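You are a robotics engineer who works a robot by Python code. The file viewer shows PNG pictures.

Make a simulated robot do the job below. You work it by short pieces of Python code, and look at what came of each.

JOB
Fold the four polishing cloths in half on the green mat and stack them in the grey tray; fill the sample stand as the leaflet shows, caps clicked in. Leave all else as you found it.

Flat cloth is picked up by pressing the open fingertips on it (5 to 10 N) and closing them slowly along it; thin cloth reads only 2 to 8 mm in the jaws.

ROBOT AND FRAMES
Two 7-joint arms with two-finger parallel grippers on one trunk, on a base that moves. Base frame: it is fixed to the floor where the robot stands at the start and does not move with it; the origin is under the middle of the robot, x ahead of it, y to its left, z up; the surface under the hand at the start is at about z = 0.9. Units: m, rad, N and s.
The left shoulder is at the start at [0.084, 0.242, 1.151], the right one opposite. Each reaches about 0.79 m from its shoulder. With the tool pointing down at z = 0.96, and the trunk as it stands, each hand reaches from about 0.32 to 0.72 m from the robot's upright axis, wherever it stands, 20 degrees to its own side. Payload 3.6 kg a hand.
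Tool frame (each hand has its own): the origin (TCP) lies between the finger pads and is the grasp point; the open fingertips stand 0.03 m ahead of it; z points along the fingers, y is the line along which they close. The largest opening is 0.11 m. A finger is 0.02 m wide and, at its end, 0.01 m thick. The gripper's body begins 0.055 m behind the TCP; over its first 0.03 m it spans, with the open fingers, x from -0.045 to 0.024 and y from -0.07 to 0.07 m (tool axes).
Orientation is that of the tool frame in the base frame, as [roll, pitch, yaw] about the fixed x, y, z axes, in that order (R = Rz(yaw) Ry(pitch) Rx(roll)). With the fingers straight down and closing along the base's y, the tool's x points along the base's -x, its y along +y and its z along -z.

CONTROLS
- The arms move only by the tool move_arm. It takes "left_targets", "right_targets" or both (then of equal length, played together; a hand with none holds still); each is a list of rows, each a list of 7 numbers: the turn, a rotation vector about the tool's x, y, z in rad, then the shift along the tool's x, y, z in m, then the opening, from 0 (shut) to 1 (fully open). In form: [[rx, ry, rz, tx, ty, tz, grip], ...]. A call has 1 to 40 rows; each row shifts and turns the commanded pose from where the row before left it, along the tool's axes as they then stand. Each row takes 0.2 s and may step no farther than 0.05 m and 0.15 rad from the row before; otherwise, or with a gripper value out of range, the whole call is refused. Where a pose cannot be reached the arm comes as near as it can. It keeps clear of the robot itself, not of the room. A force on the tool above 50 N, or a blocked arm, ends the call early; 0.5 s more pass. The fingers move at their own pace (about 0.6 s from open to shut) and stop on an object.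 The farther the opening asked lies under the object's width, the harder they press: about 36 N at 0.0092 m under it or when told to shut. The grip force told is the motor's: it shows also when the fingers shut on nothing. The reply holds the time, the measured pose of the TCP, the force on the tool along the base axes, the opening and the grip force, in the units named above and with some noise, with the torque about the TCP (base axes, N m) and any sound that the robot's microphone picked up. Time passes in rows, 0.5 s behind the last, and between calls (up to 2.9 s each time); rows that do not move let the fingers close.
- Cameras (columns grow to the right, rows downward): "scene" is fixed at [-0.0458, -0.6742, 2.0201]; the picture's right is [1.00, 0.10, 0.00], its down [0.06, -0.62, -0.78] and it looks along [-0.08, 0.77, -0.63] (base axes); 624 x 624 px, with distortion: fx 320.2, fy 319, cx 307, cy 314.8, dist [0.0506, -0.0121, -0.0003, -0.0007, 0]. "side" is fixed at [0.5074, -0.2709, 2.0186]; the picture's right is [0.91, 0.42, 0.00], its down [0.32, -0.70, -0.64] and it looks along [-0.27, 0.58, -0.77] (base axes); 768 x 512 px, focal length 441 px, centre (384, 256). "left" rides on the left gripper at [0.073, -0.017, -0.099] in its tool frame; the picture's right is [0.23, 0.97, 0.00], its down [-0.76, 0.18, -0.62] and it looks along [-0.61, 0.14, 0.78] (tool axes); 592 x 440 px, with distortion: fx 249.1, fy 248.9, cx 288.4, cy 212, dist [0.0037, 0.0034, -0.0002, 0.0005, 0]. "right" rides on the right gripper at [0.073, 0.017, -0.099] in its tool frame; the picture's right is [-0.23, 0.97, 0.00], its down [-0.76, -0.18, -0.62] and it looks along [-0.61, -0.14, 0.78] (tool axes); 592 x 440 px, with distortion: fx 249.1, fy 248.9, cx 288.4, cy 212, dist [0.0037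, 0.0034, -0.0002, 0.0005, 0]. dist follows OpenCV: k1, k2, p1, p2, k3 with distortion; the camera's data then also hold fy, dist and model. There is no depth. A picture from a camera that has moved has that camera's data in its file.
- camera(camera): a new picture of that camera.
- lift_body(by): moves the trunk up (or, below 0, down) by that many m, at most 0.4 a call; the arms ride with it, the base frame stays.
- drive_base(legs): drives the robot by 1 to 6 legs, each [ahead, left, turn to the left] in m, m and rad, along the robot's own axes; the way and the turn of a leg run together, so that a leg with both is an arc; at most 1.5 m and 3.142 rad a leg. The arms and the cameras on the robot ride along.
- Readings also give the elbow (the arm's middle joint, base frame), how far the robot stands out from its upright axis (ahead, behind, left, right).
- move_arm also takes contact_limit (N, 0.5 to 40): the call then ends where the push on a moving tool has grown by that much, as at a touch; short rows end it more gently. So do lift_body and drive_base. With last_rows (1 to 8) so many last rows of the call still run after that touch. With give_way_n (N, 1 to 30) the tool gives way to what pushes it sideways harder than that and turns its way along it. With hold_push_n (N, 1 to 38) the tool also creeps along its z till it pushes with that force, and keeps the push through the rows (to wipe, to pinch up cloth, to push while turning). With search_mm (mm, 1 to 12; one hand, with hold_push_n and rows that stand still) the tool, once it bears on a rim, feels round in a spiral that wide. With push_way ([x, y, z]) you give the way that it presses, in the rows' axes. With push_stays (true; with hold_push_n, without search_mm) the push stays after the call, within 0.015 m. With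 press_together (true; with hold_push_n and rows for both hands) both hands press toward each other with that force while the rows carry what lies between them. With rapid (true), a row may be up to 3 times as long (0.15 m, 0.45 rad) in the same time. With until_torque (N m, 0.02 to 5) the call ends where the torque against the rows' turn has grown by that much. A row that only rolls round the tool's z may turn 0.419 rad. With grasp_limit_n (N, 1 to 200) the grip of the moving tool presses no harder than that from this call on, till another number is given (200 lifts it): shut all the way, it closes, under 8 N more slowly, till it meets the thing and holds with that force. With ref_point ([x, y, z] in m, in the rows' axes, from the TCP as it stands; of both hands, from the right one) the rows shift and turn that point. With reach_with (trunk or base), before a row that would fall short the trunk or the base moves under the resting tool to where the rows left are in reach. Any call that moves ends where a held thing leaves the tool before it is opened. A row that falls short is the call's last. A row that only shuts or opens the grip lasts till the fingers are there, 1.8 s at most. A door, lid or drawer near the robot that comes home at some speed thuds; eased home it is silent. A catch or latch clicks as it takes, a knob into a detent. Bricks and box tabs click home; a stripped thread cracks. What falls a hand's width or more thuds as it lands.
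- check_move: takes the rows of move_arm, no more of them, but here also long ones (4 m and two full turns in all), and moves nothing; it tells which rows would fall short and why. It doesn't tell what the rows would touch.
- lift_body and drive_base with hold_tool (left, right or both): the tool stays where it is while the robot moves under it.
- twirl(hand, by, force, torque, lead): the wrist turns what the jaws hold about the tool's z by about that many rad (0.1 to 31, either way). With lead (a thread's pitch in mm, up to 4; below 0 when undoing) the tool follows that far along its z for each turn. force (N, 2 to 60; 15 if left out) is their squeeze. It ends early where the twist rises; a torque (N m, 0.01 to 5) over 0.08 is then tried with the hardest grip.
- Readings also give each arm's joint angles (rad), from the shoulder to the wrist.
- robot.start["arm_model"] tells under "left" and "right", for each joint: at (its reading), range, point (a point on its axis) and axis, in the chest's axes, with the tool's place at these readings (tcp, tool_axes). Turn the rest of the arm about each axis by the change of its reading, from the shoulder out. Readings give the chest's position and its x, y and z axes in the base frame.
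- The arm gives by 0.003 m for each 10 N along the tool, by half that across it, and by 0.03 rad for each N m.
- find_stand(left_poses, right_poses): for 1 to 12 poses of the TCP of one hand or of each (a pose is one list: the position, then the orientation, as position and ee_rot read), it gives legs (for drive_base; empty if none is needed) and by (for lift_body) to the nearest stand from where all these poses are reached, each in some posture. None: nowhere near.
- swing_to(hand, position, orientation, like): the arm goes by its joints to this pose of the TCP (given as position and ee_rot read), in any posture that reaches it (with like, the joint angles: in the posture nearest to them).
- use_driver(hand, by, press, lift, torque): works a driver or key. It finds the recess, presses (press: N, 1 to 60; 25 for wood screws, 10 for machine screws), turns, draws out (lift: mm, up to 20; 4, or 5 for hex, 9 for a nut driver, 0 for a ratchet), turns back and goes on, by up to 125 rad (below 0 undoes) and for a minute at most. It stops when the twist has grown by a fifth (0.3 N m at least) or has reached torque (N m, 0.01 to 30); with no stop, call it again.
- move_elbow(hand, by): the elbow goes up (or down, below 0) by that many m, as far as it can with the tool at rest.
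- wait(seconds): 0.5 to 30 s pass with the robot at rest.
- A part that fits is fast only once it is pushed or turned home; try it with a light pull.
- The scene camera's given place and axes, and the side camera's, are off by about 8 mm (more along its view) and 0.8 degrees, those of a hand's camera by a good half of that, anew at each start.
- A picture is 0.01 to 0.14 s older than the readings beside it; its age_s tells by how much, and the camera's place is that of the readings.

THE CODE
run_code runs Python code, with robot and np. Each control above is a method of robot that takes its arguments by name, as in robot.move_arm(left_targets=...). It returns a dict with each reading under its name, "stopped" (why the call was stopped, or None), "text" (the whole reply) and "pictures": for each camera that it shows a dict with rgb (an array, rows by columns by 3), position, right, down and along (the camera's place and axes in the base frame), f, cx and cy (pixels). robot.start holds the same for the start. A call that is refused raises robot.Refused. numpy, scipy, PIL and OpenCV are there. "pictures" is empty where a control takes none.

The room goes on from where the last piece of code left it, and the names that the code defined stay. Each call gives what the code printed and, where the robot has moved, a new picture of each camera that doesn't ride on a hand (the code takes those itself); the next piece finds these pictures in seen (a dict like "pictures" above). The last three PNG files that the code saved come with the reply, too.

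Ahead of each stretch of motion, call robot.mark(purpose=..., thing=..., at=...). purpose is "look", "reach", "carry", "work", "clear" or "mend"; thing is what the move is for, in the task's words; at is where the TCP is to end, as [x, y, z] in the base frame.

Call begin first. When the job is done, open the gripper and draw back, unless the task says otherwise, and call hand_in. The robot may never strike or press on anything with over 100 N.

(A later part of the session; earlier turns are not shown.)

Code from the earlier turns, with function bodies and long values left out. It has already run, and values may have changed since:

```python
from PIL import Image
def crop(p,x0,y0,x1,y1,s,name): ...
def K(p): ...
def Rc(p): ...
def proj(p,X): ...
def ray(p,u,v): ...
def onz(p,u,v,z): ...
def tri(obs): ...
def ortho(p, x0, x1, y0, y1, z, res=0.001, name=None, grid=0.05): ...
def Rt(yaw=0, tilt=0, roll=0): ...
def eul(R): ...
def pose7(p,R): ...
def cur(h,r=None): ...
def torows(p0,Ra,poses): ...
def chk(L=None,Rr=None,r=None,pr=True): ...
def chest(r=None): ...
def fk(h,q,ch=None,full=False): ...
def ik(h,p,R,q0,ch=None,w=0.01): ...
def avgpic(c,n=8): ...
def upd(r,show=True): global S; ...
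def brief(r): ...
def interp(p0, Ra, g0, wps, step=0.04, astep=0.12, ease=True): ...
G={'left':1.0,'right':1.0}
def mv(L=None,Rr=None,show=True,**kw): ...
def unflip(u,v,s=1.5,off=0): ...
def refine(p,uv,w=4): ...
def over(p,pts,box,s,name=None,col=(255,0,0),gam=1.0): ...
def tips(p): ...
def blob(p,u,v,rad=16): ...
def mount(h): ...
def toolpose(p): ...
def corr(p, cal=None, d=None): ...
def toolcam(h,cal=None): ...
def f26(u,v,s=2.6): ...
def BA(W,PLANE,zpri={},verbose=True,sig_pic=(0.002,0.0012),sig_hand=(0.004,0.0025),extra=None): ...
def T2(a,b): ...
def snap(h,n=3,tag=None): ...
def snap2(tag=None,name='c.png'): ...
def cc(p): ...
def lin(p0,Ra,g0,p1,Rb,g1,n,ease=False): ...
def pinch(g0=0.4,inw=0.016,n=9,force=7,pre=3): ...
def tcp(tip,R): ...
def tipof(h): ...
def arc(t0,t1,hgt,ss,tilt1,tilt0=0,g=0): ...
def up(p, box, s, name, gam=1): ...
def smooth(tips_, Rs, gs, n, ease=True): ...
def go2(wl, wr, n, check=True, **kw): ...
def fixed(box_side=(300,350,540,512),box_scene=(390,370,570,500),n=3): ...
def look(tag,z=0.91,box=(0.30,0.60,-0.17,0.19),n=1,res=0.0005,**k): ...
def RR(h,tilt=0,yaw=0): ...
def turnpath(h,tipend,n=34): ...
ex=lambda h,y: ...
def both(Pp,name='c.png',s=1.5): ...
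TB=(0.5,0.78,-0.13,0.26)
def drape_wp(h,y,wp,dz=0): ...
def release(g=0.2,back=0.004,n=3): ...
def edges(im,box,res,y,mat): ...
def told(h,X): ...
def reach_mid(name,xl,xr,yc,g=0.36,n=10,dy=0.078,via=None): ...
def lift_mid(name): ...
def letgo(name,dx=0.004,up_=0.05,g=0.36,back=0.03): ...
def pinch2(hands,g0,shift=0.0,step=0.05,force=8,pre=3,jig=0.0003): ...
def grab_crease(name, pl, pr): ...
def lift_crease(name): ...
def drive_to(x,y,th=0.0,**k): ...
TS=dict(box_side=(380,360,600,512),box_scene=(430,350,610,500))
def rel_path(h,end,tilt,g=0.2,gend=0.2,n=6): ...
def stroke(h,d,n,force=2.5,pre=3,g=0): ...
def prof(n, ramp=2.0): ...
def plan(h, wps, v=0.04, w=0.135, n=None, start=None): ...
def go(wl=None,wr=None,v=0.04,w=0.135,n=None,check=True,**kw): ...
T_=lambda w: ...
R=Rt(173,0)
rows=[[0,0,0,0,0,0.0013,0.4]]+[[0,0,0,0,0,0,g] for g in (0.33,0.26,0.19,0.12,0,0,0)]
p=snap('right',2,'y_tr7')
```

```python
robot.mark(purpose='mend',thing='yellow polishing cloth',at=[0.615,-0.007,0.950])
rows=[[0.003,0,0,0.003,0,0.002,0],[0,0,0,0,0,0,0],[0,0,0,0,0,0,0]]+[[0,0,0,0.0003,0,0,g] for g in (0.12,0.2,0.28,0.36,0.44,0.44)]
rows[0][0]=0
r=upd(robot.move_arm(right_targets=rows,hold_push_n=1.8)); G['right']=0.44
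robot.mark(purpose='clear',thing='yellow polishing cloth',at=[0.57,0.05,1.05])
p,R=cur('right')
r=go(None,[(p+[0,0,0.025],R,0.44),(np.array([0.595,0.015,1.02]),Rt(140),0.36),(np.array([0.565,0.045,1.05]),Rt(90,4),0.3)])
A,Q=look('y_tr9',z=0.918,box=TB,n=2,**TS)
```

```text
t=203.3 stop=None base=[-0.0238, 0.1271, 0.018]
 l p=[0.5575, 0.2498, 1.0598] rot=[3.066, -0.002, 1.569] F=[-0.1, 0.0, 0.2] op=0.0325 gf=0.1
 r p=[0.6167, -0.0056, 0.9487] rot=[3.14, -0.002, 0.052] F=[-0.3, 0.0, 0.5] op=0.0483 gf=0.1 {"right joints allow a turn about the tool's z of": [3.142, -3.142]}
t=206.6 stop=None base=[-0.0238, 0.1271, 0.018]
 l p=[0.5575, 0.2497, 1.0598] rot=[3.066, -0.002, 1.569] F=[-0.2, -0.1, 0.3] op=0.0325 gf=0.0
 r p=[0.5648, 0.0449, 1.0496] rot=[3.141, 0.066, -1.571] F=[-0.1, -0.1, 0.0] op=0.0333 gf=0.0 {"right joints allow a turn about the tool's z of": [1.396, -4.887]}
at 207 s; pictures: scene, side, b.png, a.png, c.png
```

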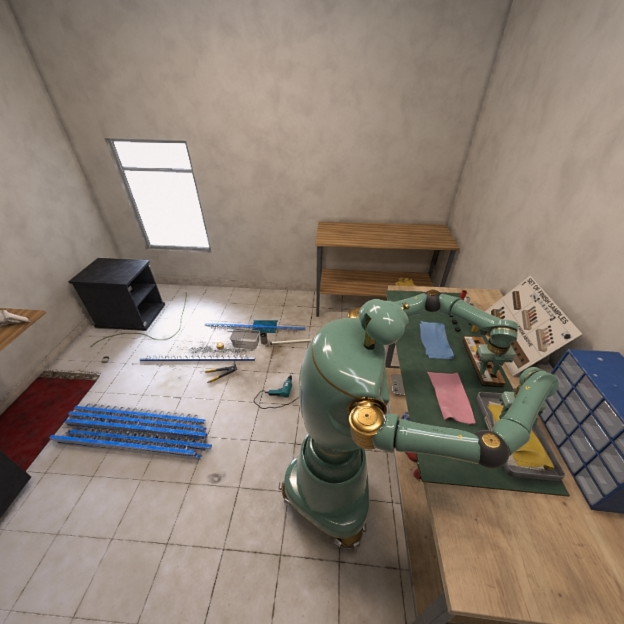

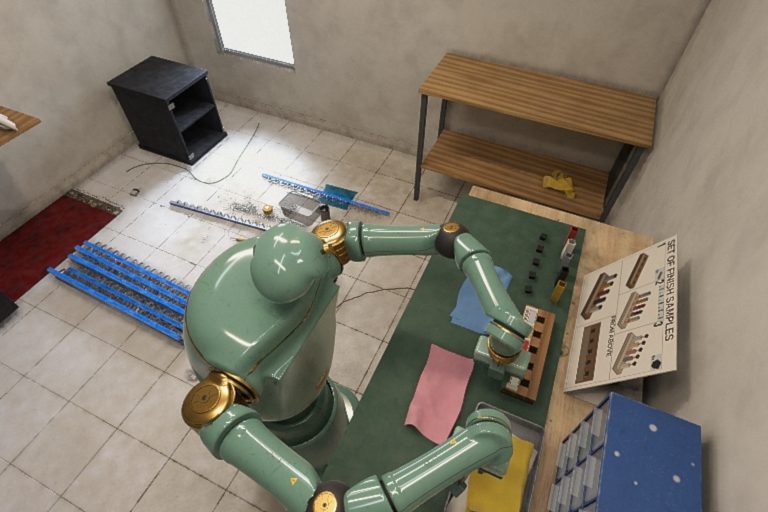

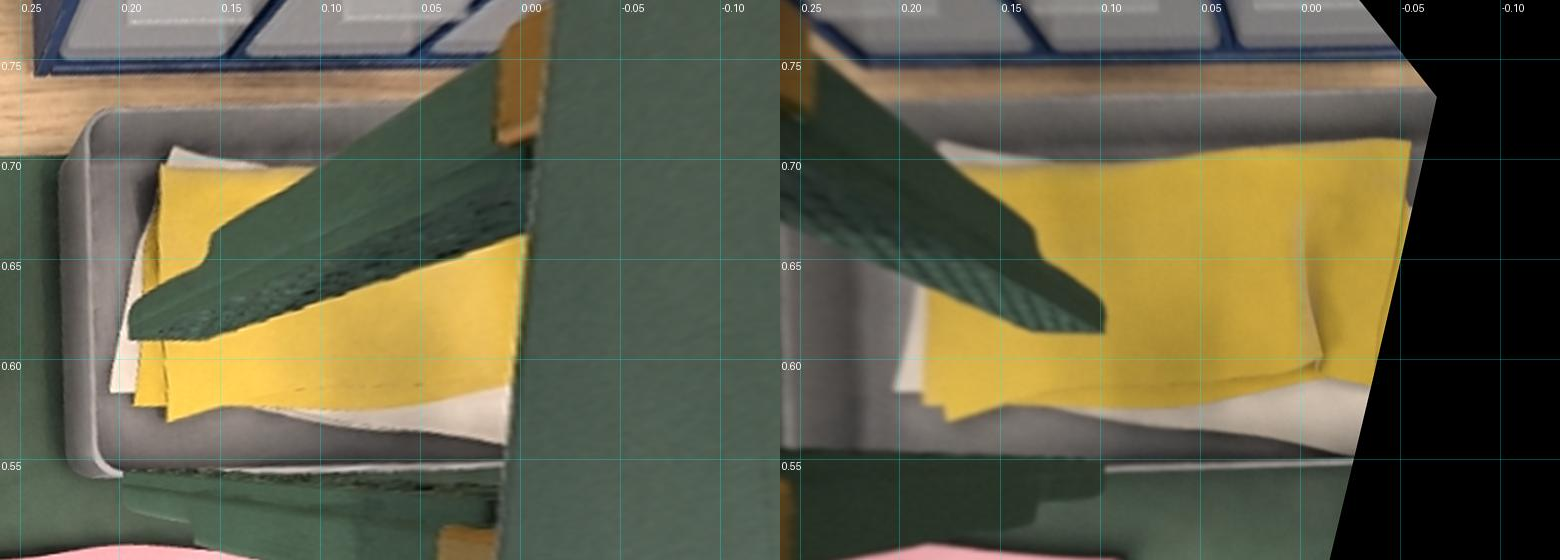

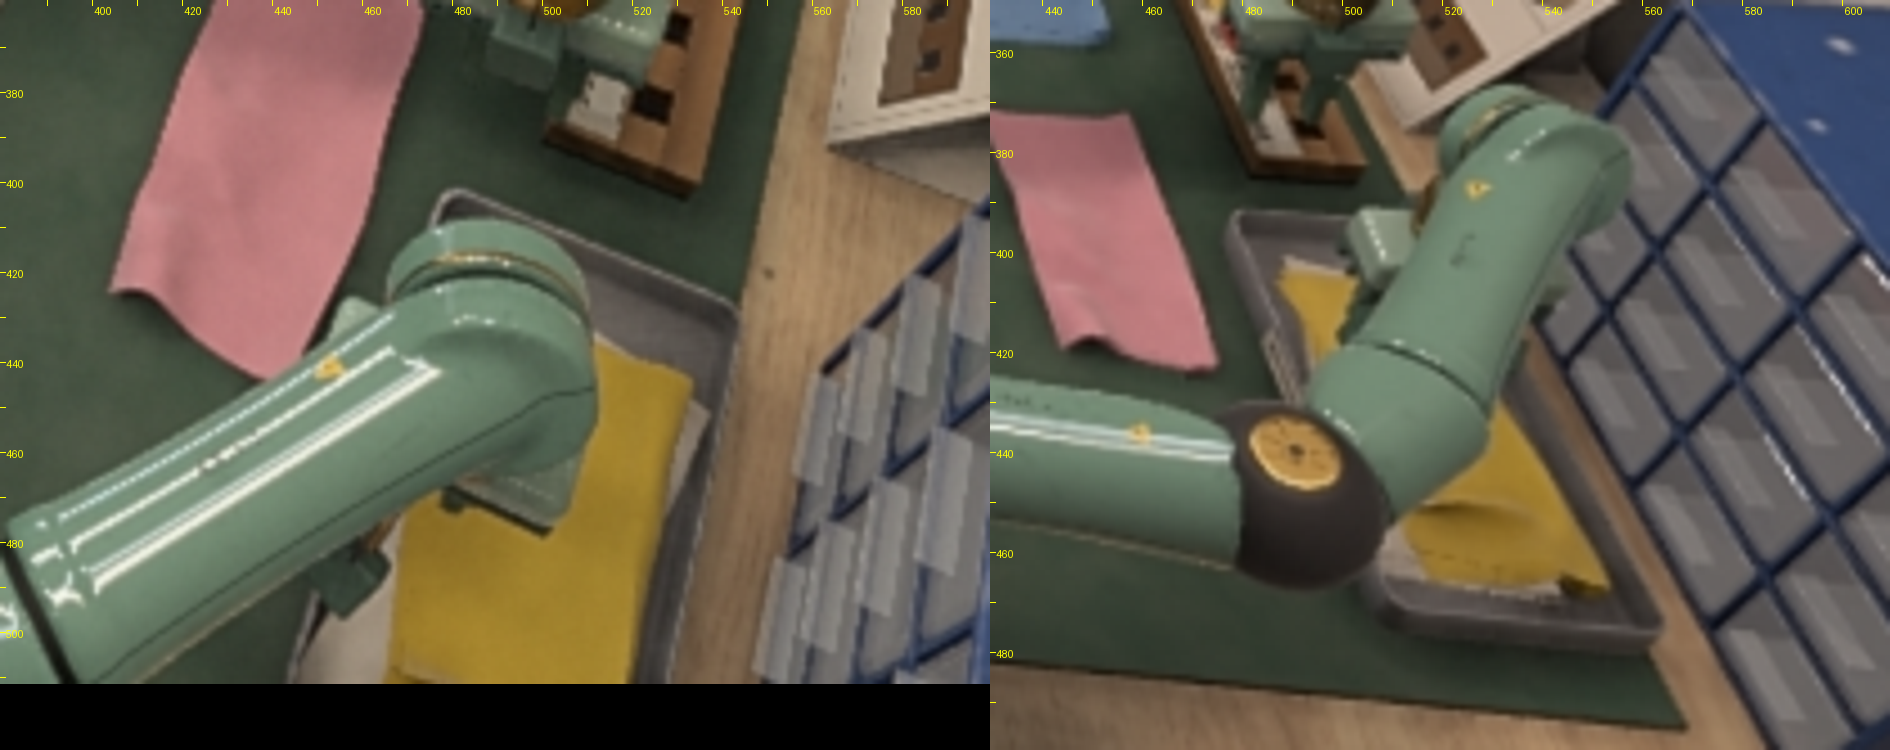

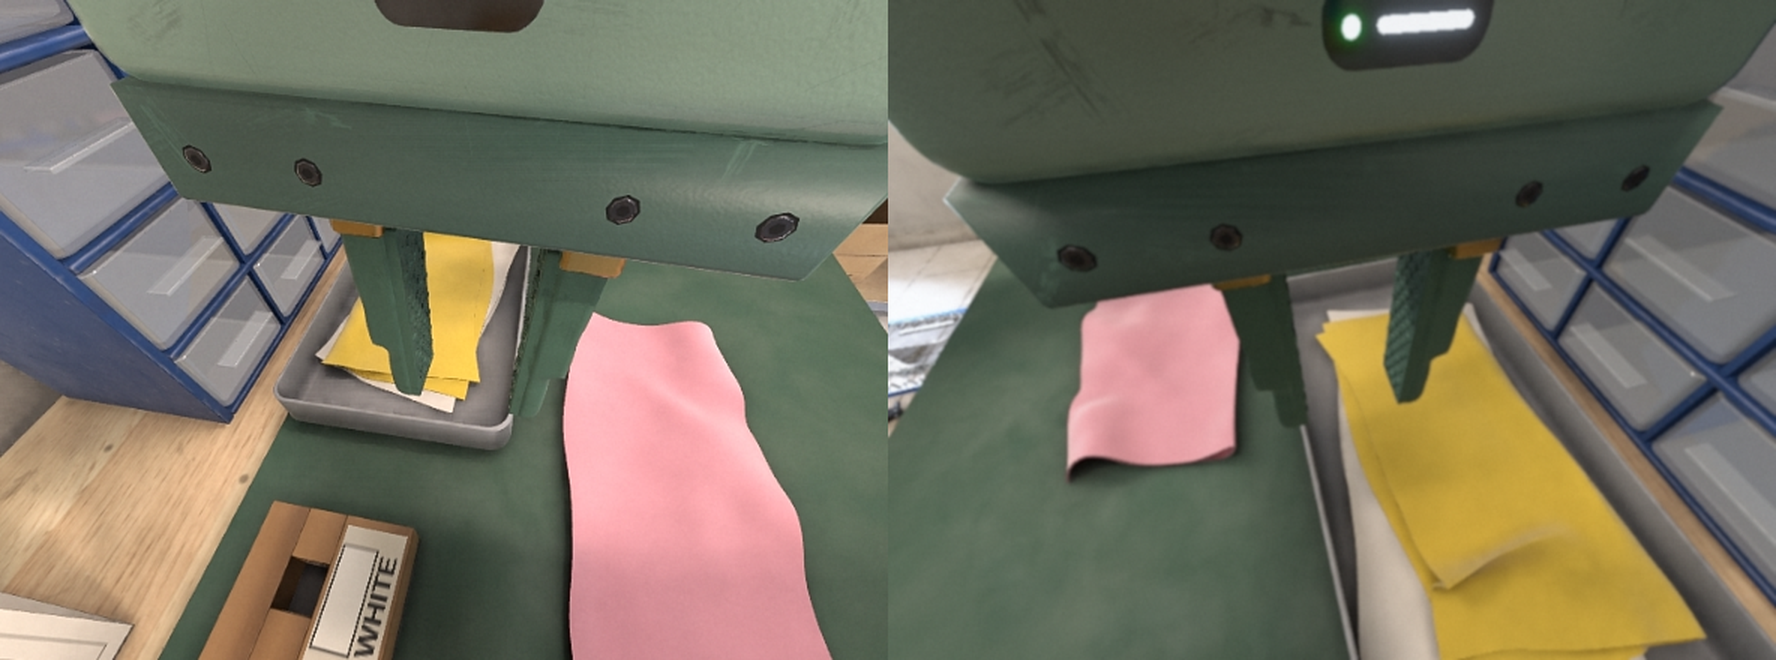

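```python
ims=[]
for h in A:
    ortho(cc(A[h]),0.34,0.58,0.06,0.38,0.911,0.0004,'/tmp/t.jpg',0.02); ims.append(np.array(Image.open('/tmp/t.jpg')))
Image.fromarray(np.hstack(ims)).save('b.png')
over(A['right'],[],(330,80,500,270),5,'c.png')
```

```text
at 207 s; pictures: b.png, c.png
```

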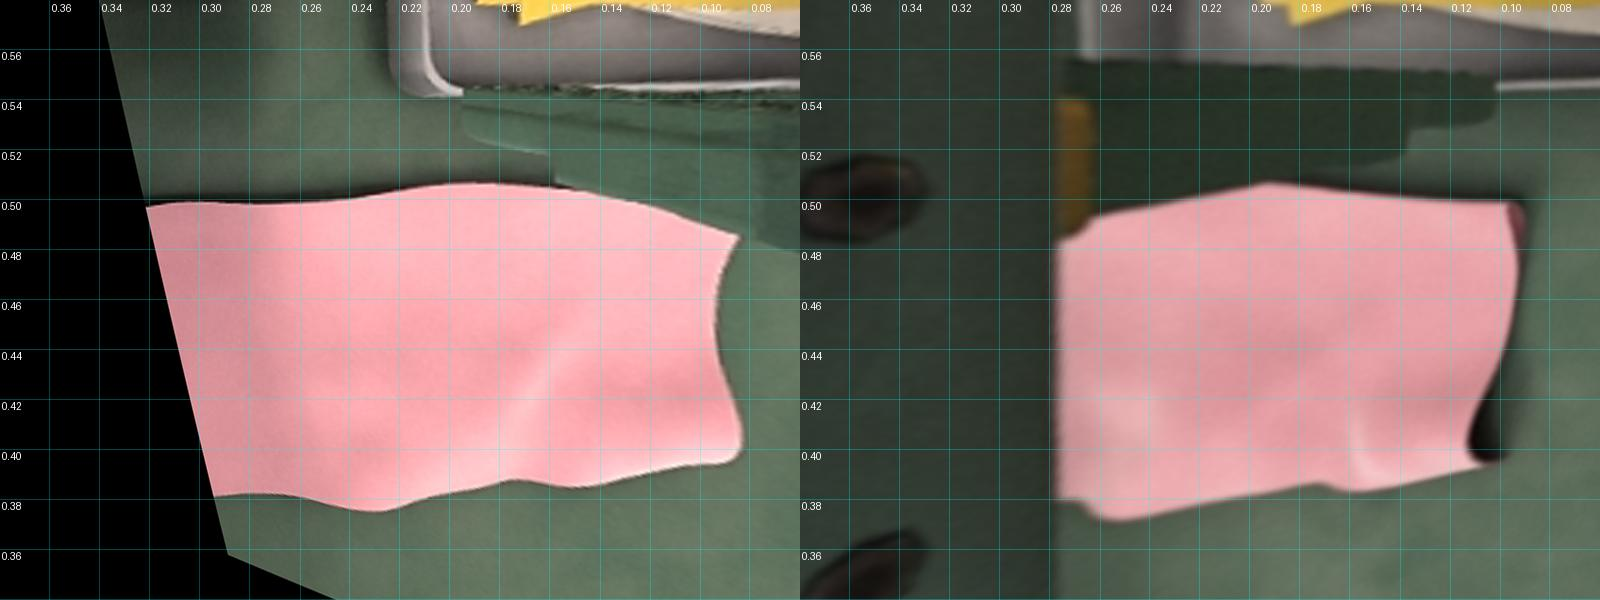

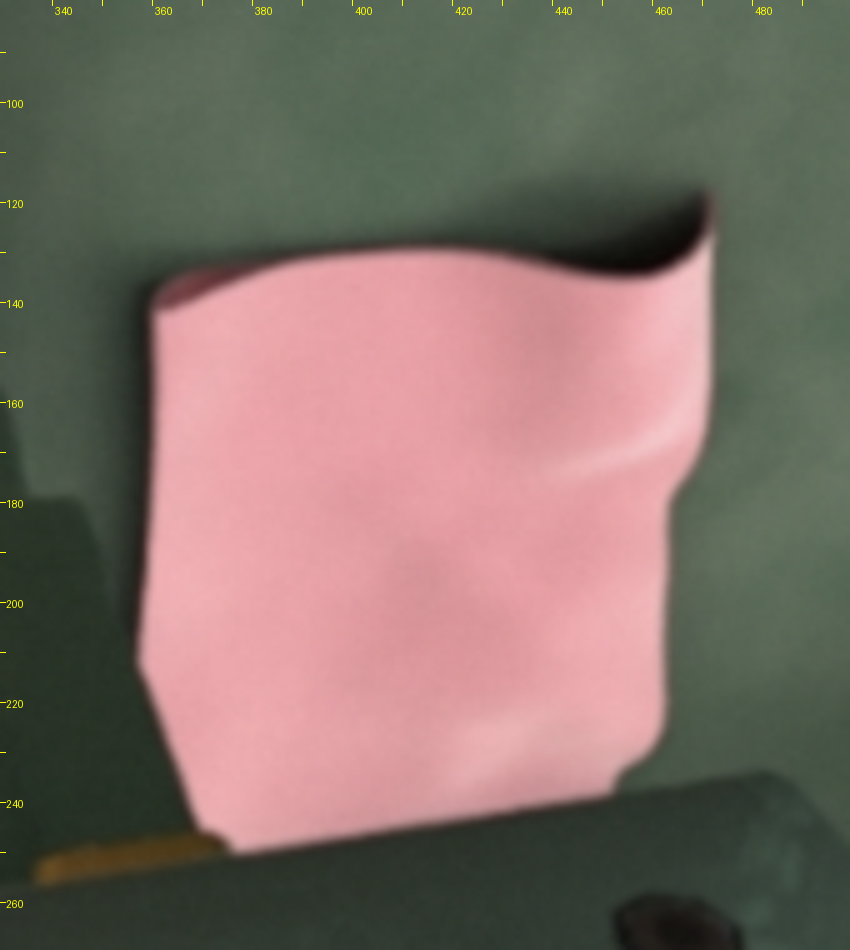

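```python
robot.mark(purpose='reach',thing='pink polishing cloth',at=[0.491,0.299,0.958])
V=lambda *a: np.array(a,float)
r=go([(V(0.51,0.288,1.015),RR('left',1),0.34),(V(0.491,0.299,0.958),RR('left'),0.34)],
     [(V(0.508,0.115,1.015),RR('right',1),0.34),(V(0.492,0.133,0.961),RR('right'),0.34)],v=0.03)
if r: A,Q=look('p_cr',z=0.912,box=(0.34,0.58,0.05,0.38),n=1,**TS)
```

```text
t=208.5 stop=None base=[-0.0239, 0.1271, 0.018]
 l p=[0.4901, 0.2985, 0.9584] rot=[-3.14, 0.002, 1.576] F=[-0.1, 0.1, 0.3] op=0.0385 gf=0.0
 r p=[0.4917, 0.1335, 0.9613] rot=[-3.135, 0.003, -1.569] F=[-0.1, 0.0, 0.0] op=0.036 gf=0.1 {"left joints allow a turn about the tool's z of": [5.061, -1.396], "right joints allow a turn about the tool's z of": [1.047, -5.236]}
at 208 s; pictures: scene, side, b.png, a.png, c.png
```

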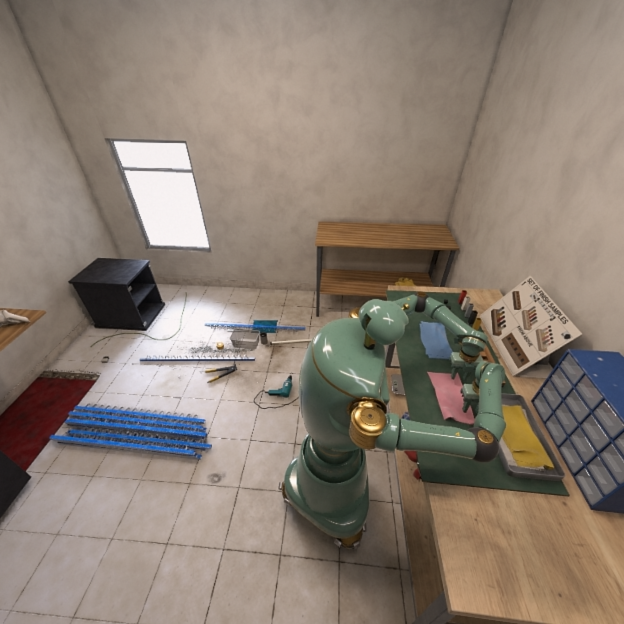

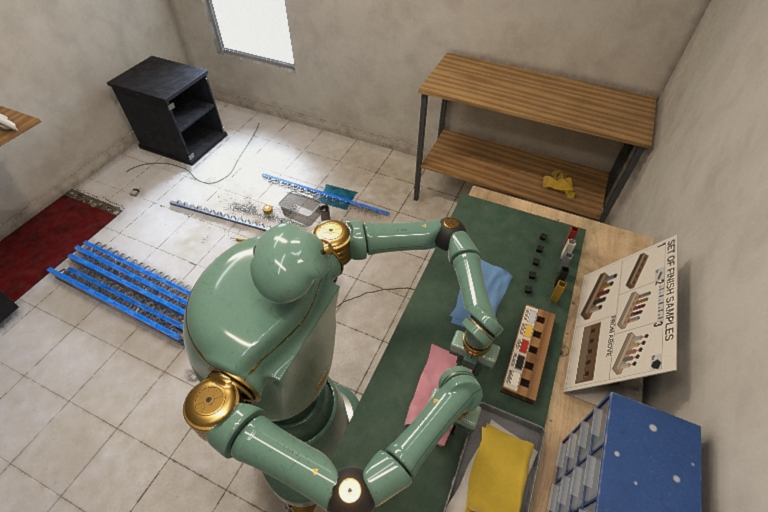

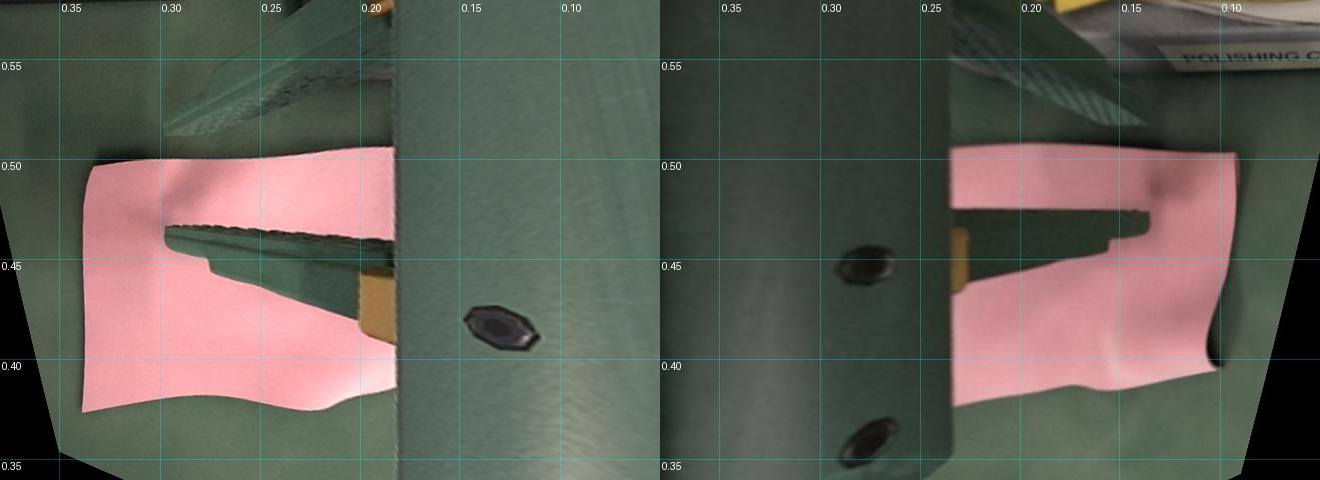

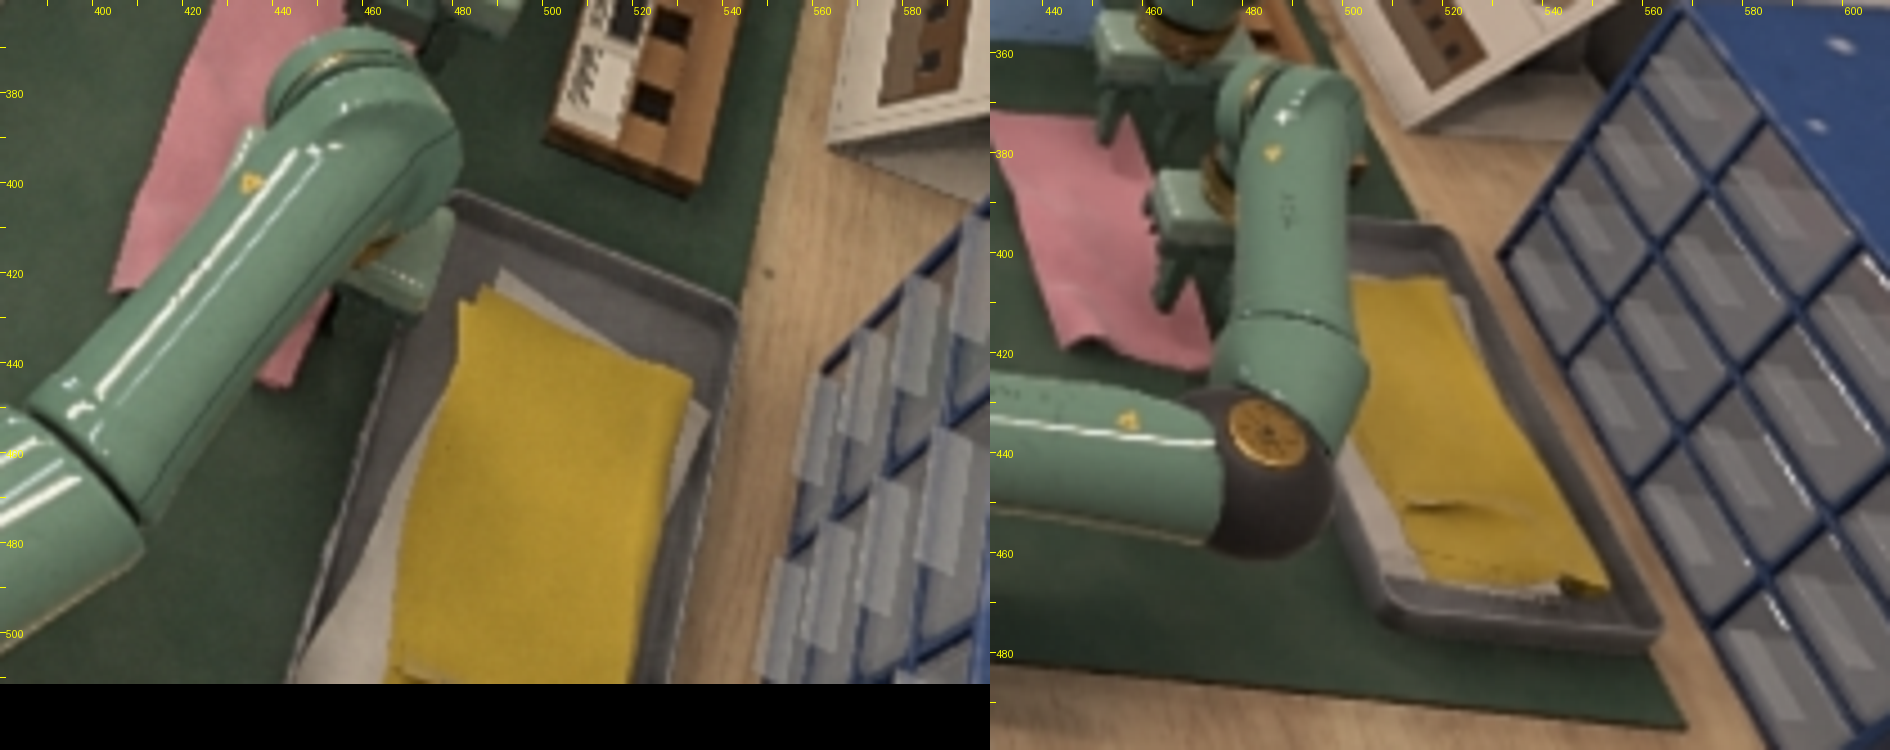

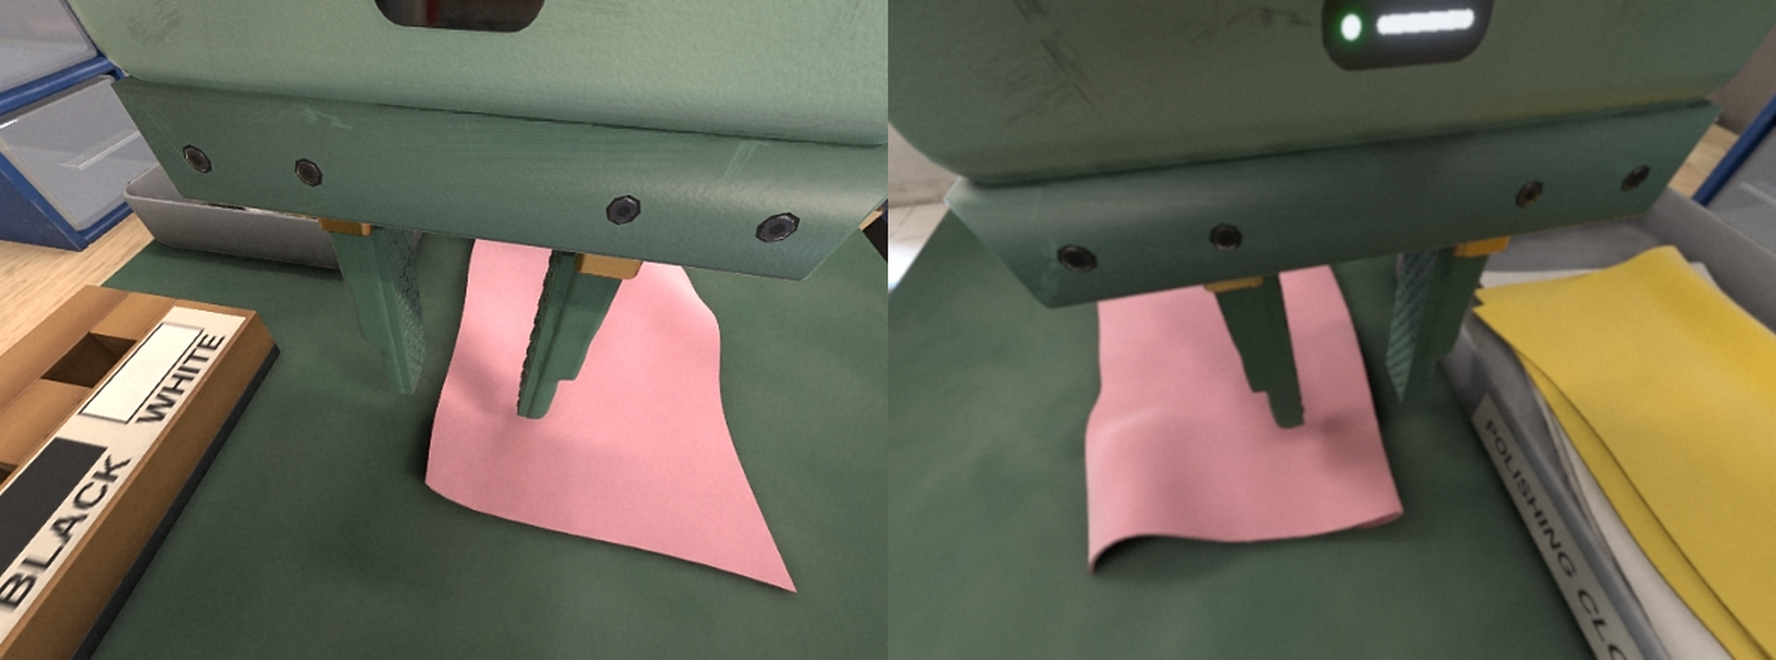

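```python
def crease_pinch(name,pl,pr,g0=0.34,shift=0.012,force=8):
    robot.mark(purpose='reach',thing=name,at=[pl[0],pl[1],0.943])
    mv(lin(*cur('left'),g0,[pl[0],pl[1],0.943],RR('left'),g0,2),lin(*cur('right'),g0,[pr[0],pr[1],0.946],RR('right'),g0,2),show=False)
    robot.mark(purpose='work',thing=name,at=[pl[0]-shift,pl[1],0.938])
    gs=list(np.linspace(g0,0.08,7)[1:])+[0]; a={}
    for h,s in(('left',1),('right',-1)):
        rows=[[0,0,0,0,0,0,g0]]*4; gp=g0
        for x in gs: rows.append([0,0,0,0,-s*shift*(gp-x)/g0,0,float(x)]); gp=x
        a[h+'_targets']=rows+[[0]*7]*2; G[h]=0
    return upd(robot.move_arm(**a,hold_push_n=force))
r=crease_pinch('pink polishing cloth',(0.4905,0.2985),(0.4925,0.1335))
A,Q=look('p_cr2',z=0.912,box=(0.34,0.58,0.05,0.38),n=1,**TS)
```

```text
t=212.3 stop=None base=[-0.0238, 0.1271, 0.018]
 l p=[0.4809, 0.2985, 0.9377] rot=[3.133, 0.0, 1.565] F=[5.7, -0.8, 8.1] op=0.0024 gf=6.7
 r p=[0.4827, 0.1336, 0.9411] rot=[-3.138, 0.001, -1.576] F=[4.0, 0.3, 5.9] op=0.0038 gf=12.3 {'left_mean force': [5.6, -0.75, 8.1], 'right_mean force': [5.34, 0.28, 7.9], "left joints allow a turn about the tool's z of": [5.236, -1.222], "right joints allow a turn about the tool's z of": [1.047, -5.411]}
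at 212 s; pictures: scene, side, b.png, a.png, c.png
```

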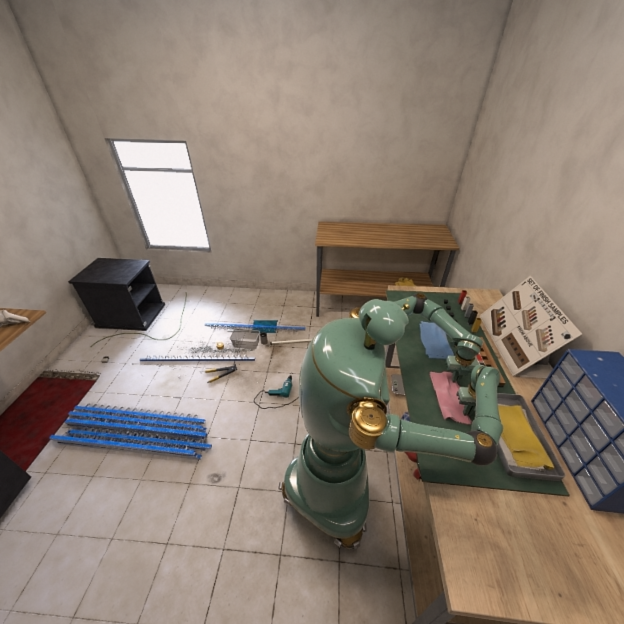

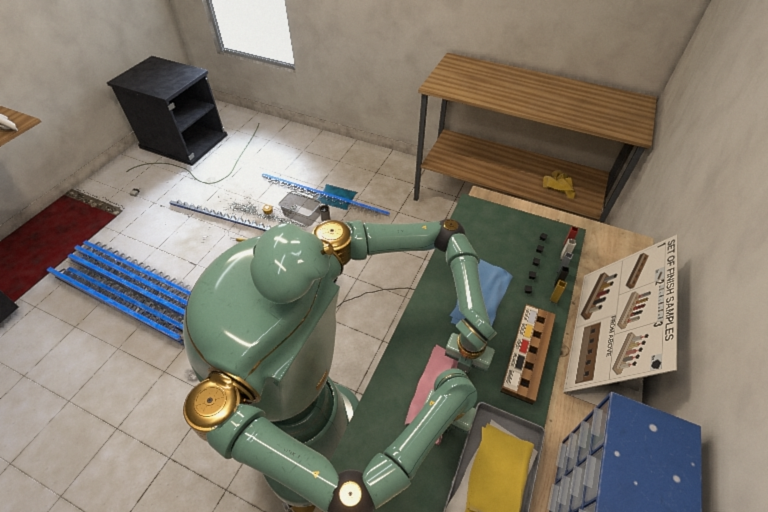

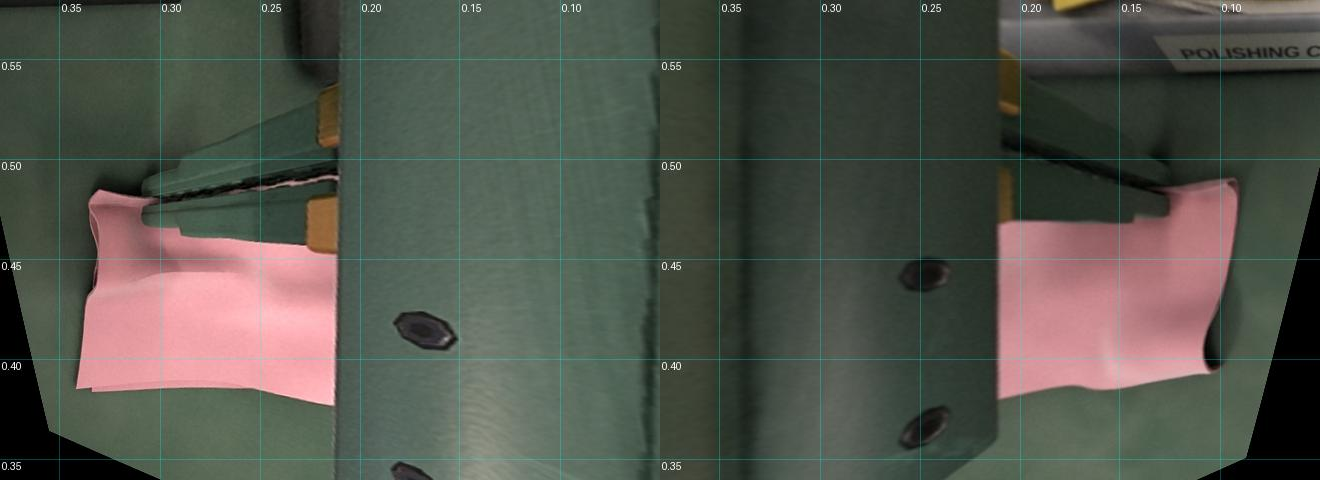

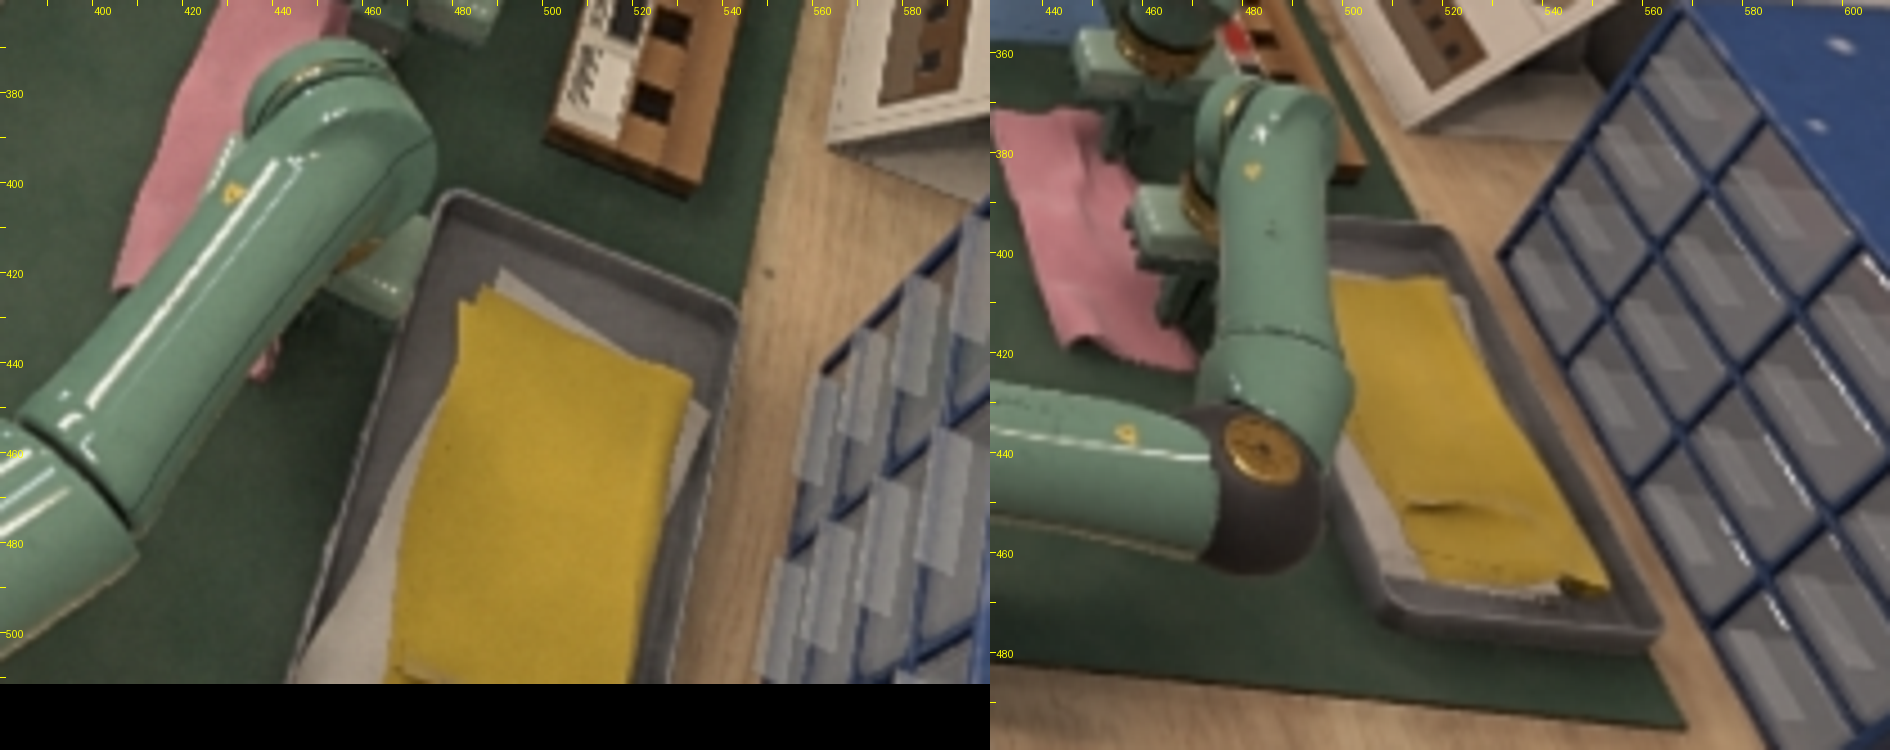

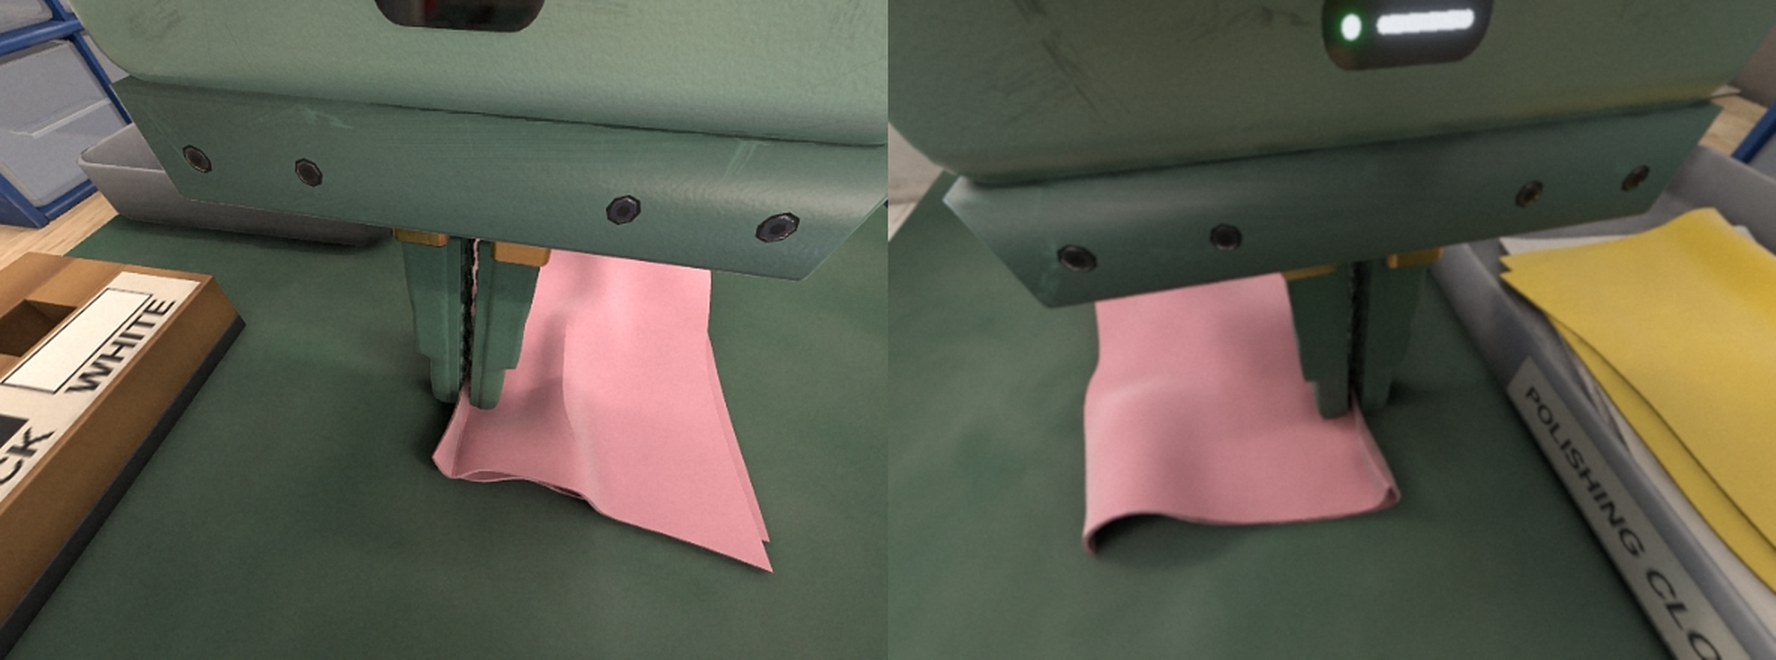

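```python
tl,tr=tipof('left'),tipof('right')
robot.mark(purpose='carry',thing='pink polishing cloth',at=[0.52,0.17,1.10])
def w(h,t,s,dz): return T_([([t[0]-0.010,t[1]-s*0.0005,0.96+dz],RR(h),0),([0.476,t[1]-s*0.001-0.012,1.035+dz],RR(h,2),0),([0.49,t[1]-s*0.001-0.06,1.068+dz],RR(h,3),0),([0.52,t[1]-s*0.001-0.13,1.072+dz],RR(h,4),0)])
r=go(w('left',tl,1,0),w('right',tr,-1,0.003),v=0.024)
if r: A,Q=look('p_up',z=0.918,box=TB,n=2,**TS)
```

```text
t=215.3 stop=None base=[-0.0238, 0.1271, 0.018]
 l p=[0.5181, 0.1675, 1.0983] rot=[3.082, -0.005, 1.576] F=[-0.3, 0.1, 0.4] op=0.0024 gf=6.6
 r p=[0.518, 0.0044, 1.1017] rot=[-3.08, 0.002, -1.564] F=[-0.2, 0.1, -0.2] op=0.0024 gf=6.8 {"left joints allow a turn about the tool's z of": [5.061, -1.396], "right joints allow a turn about the tool's z of": [1.396, -4.887]}
at 216 s; pictures: scene, side, b.png, a.png, c.png
```

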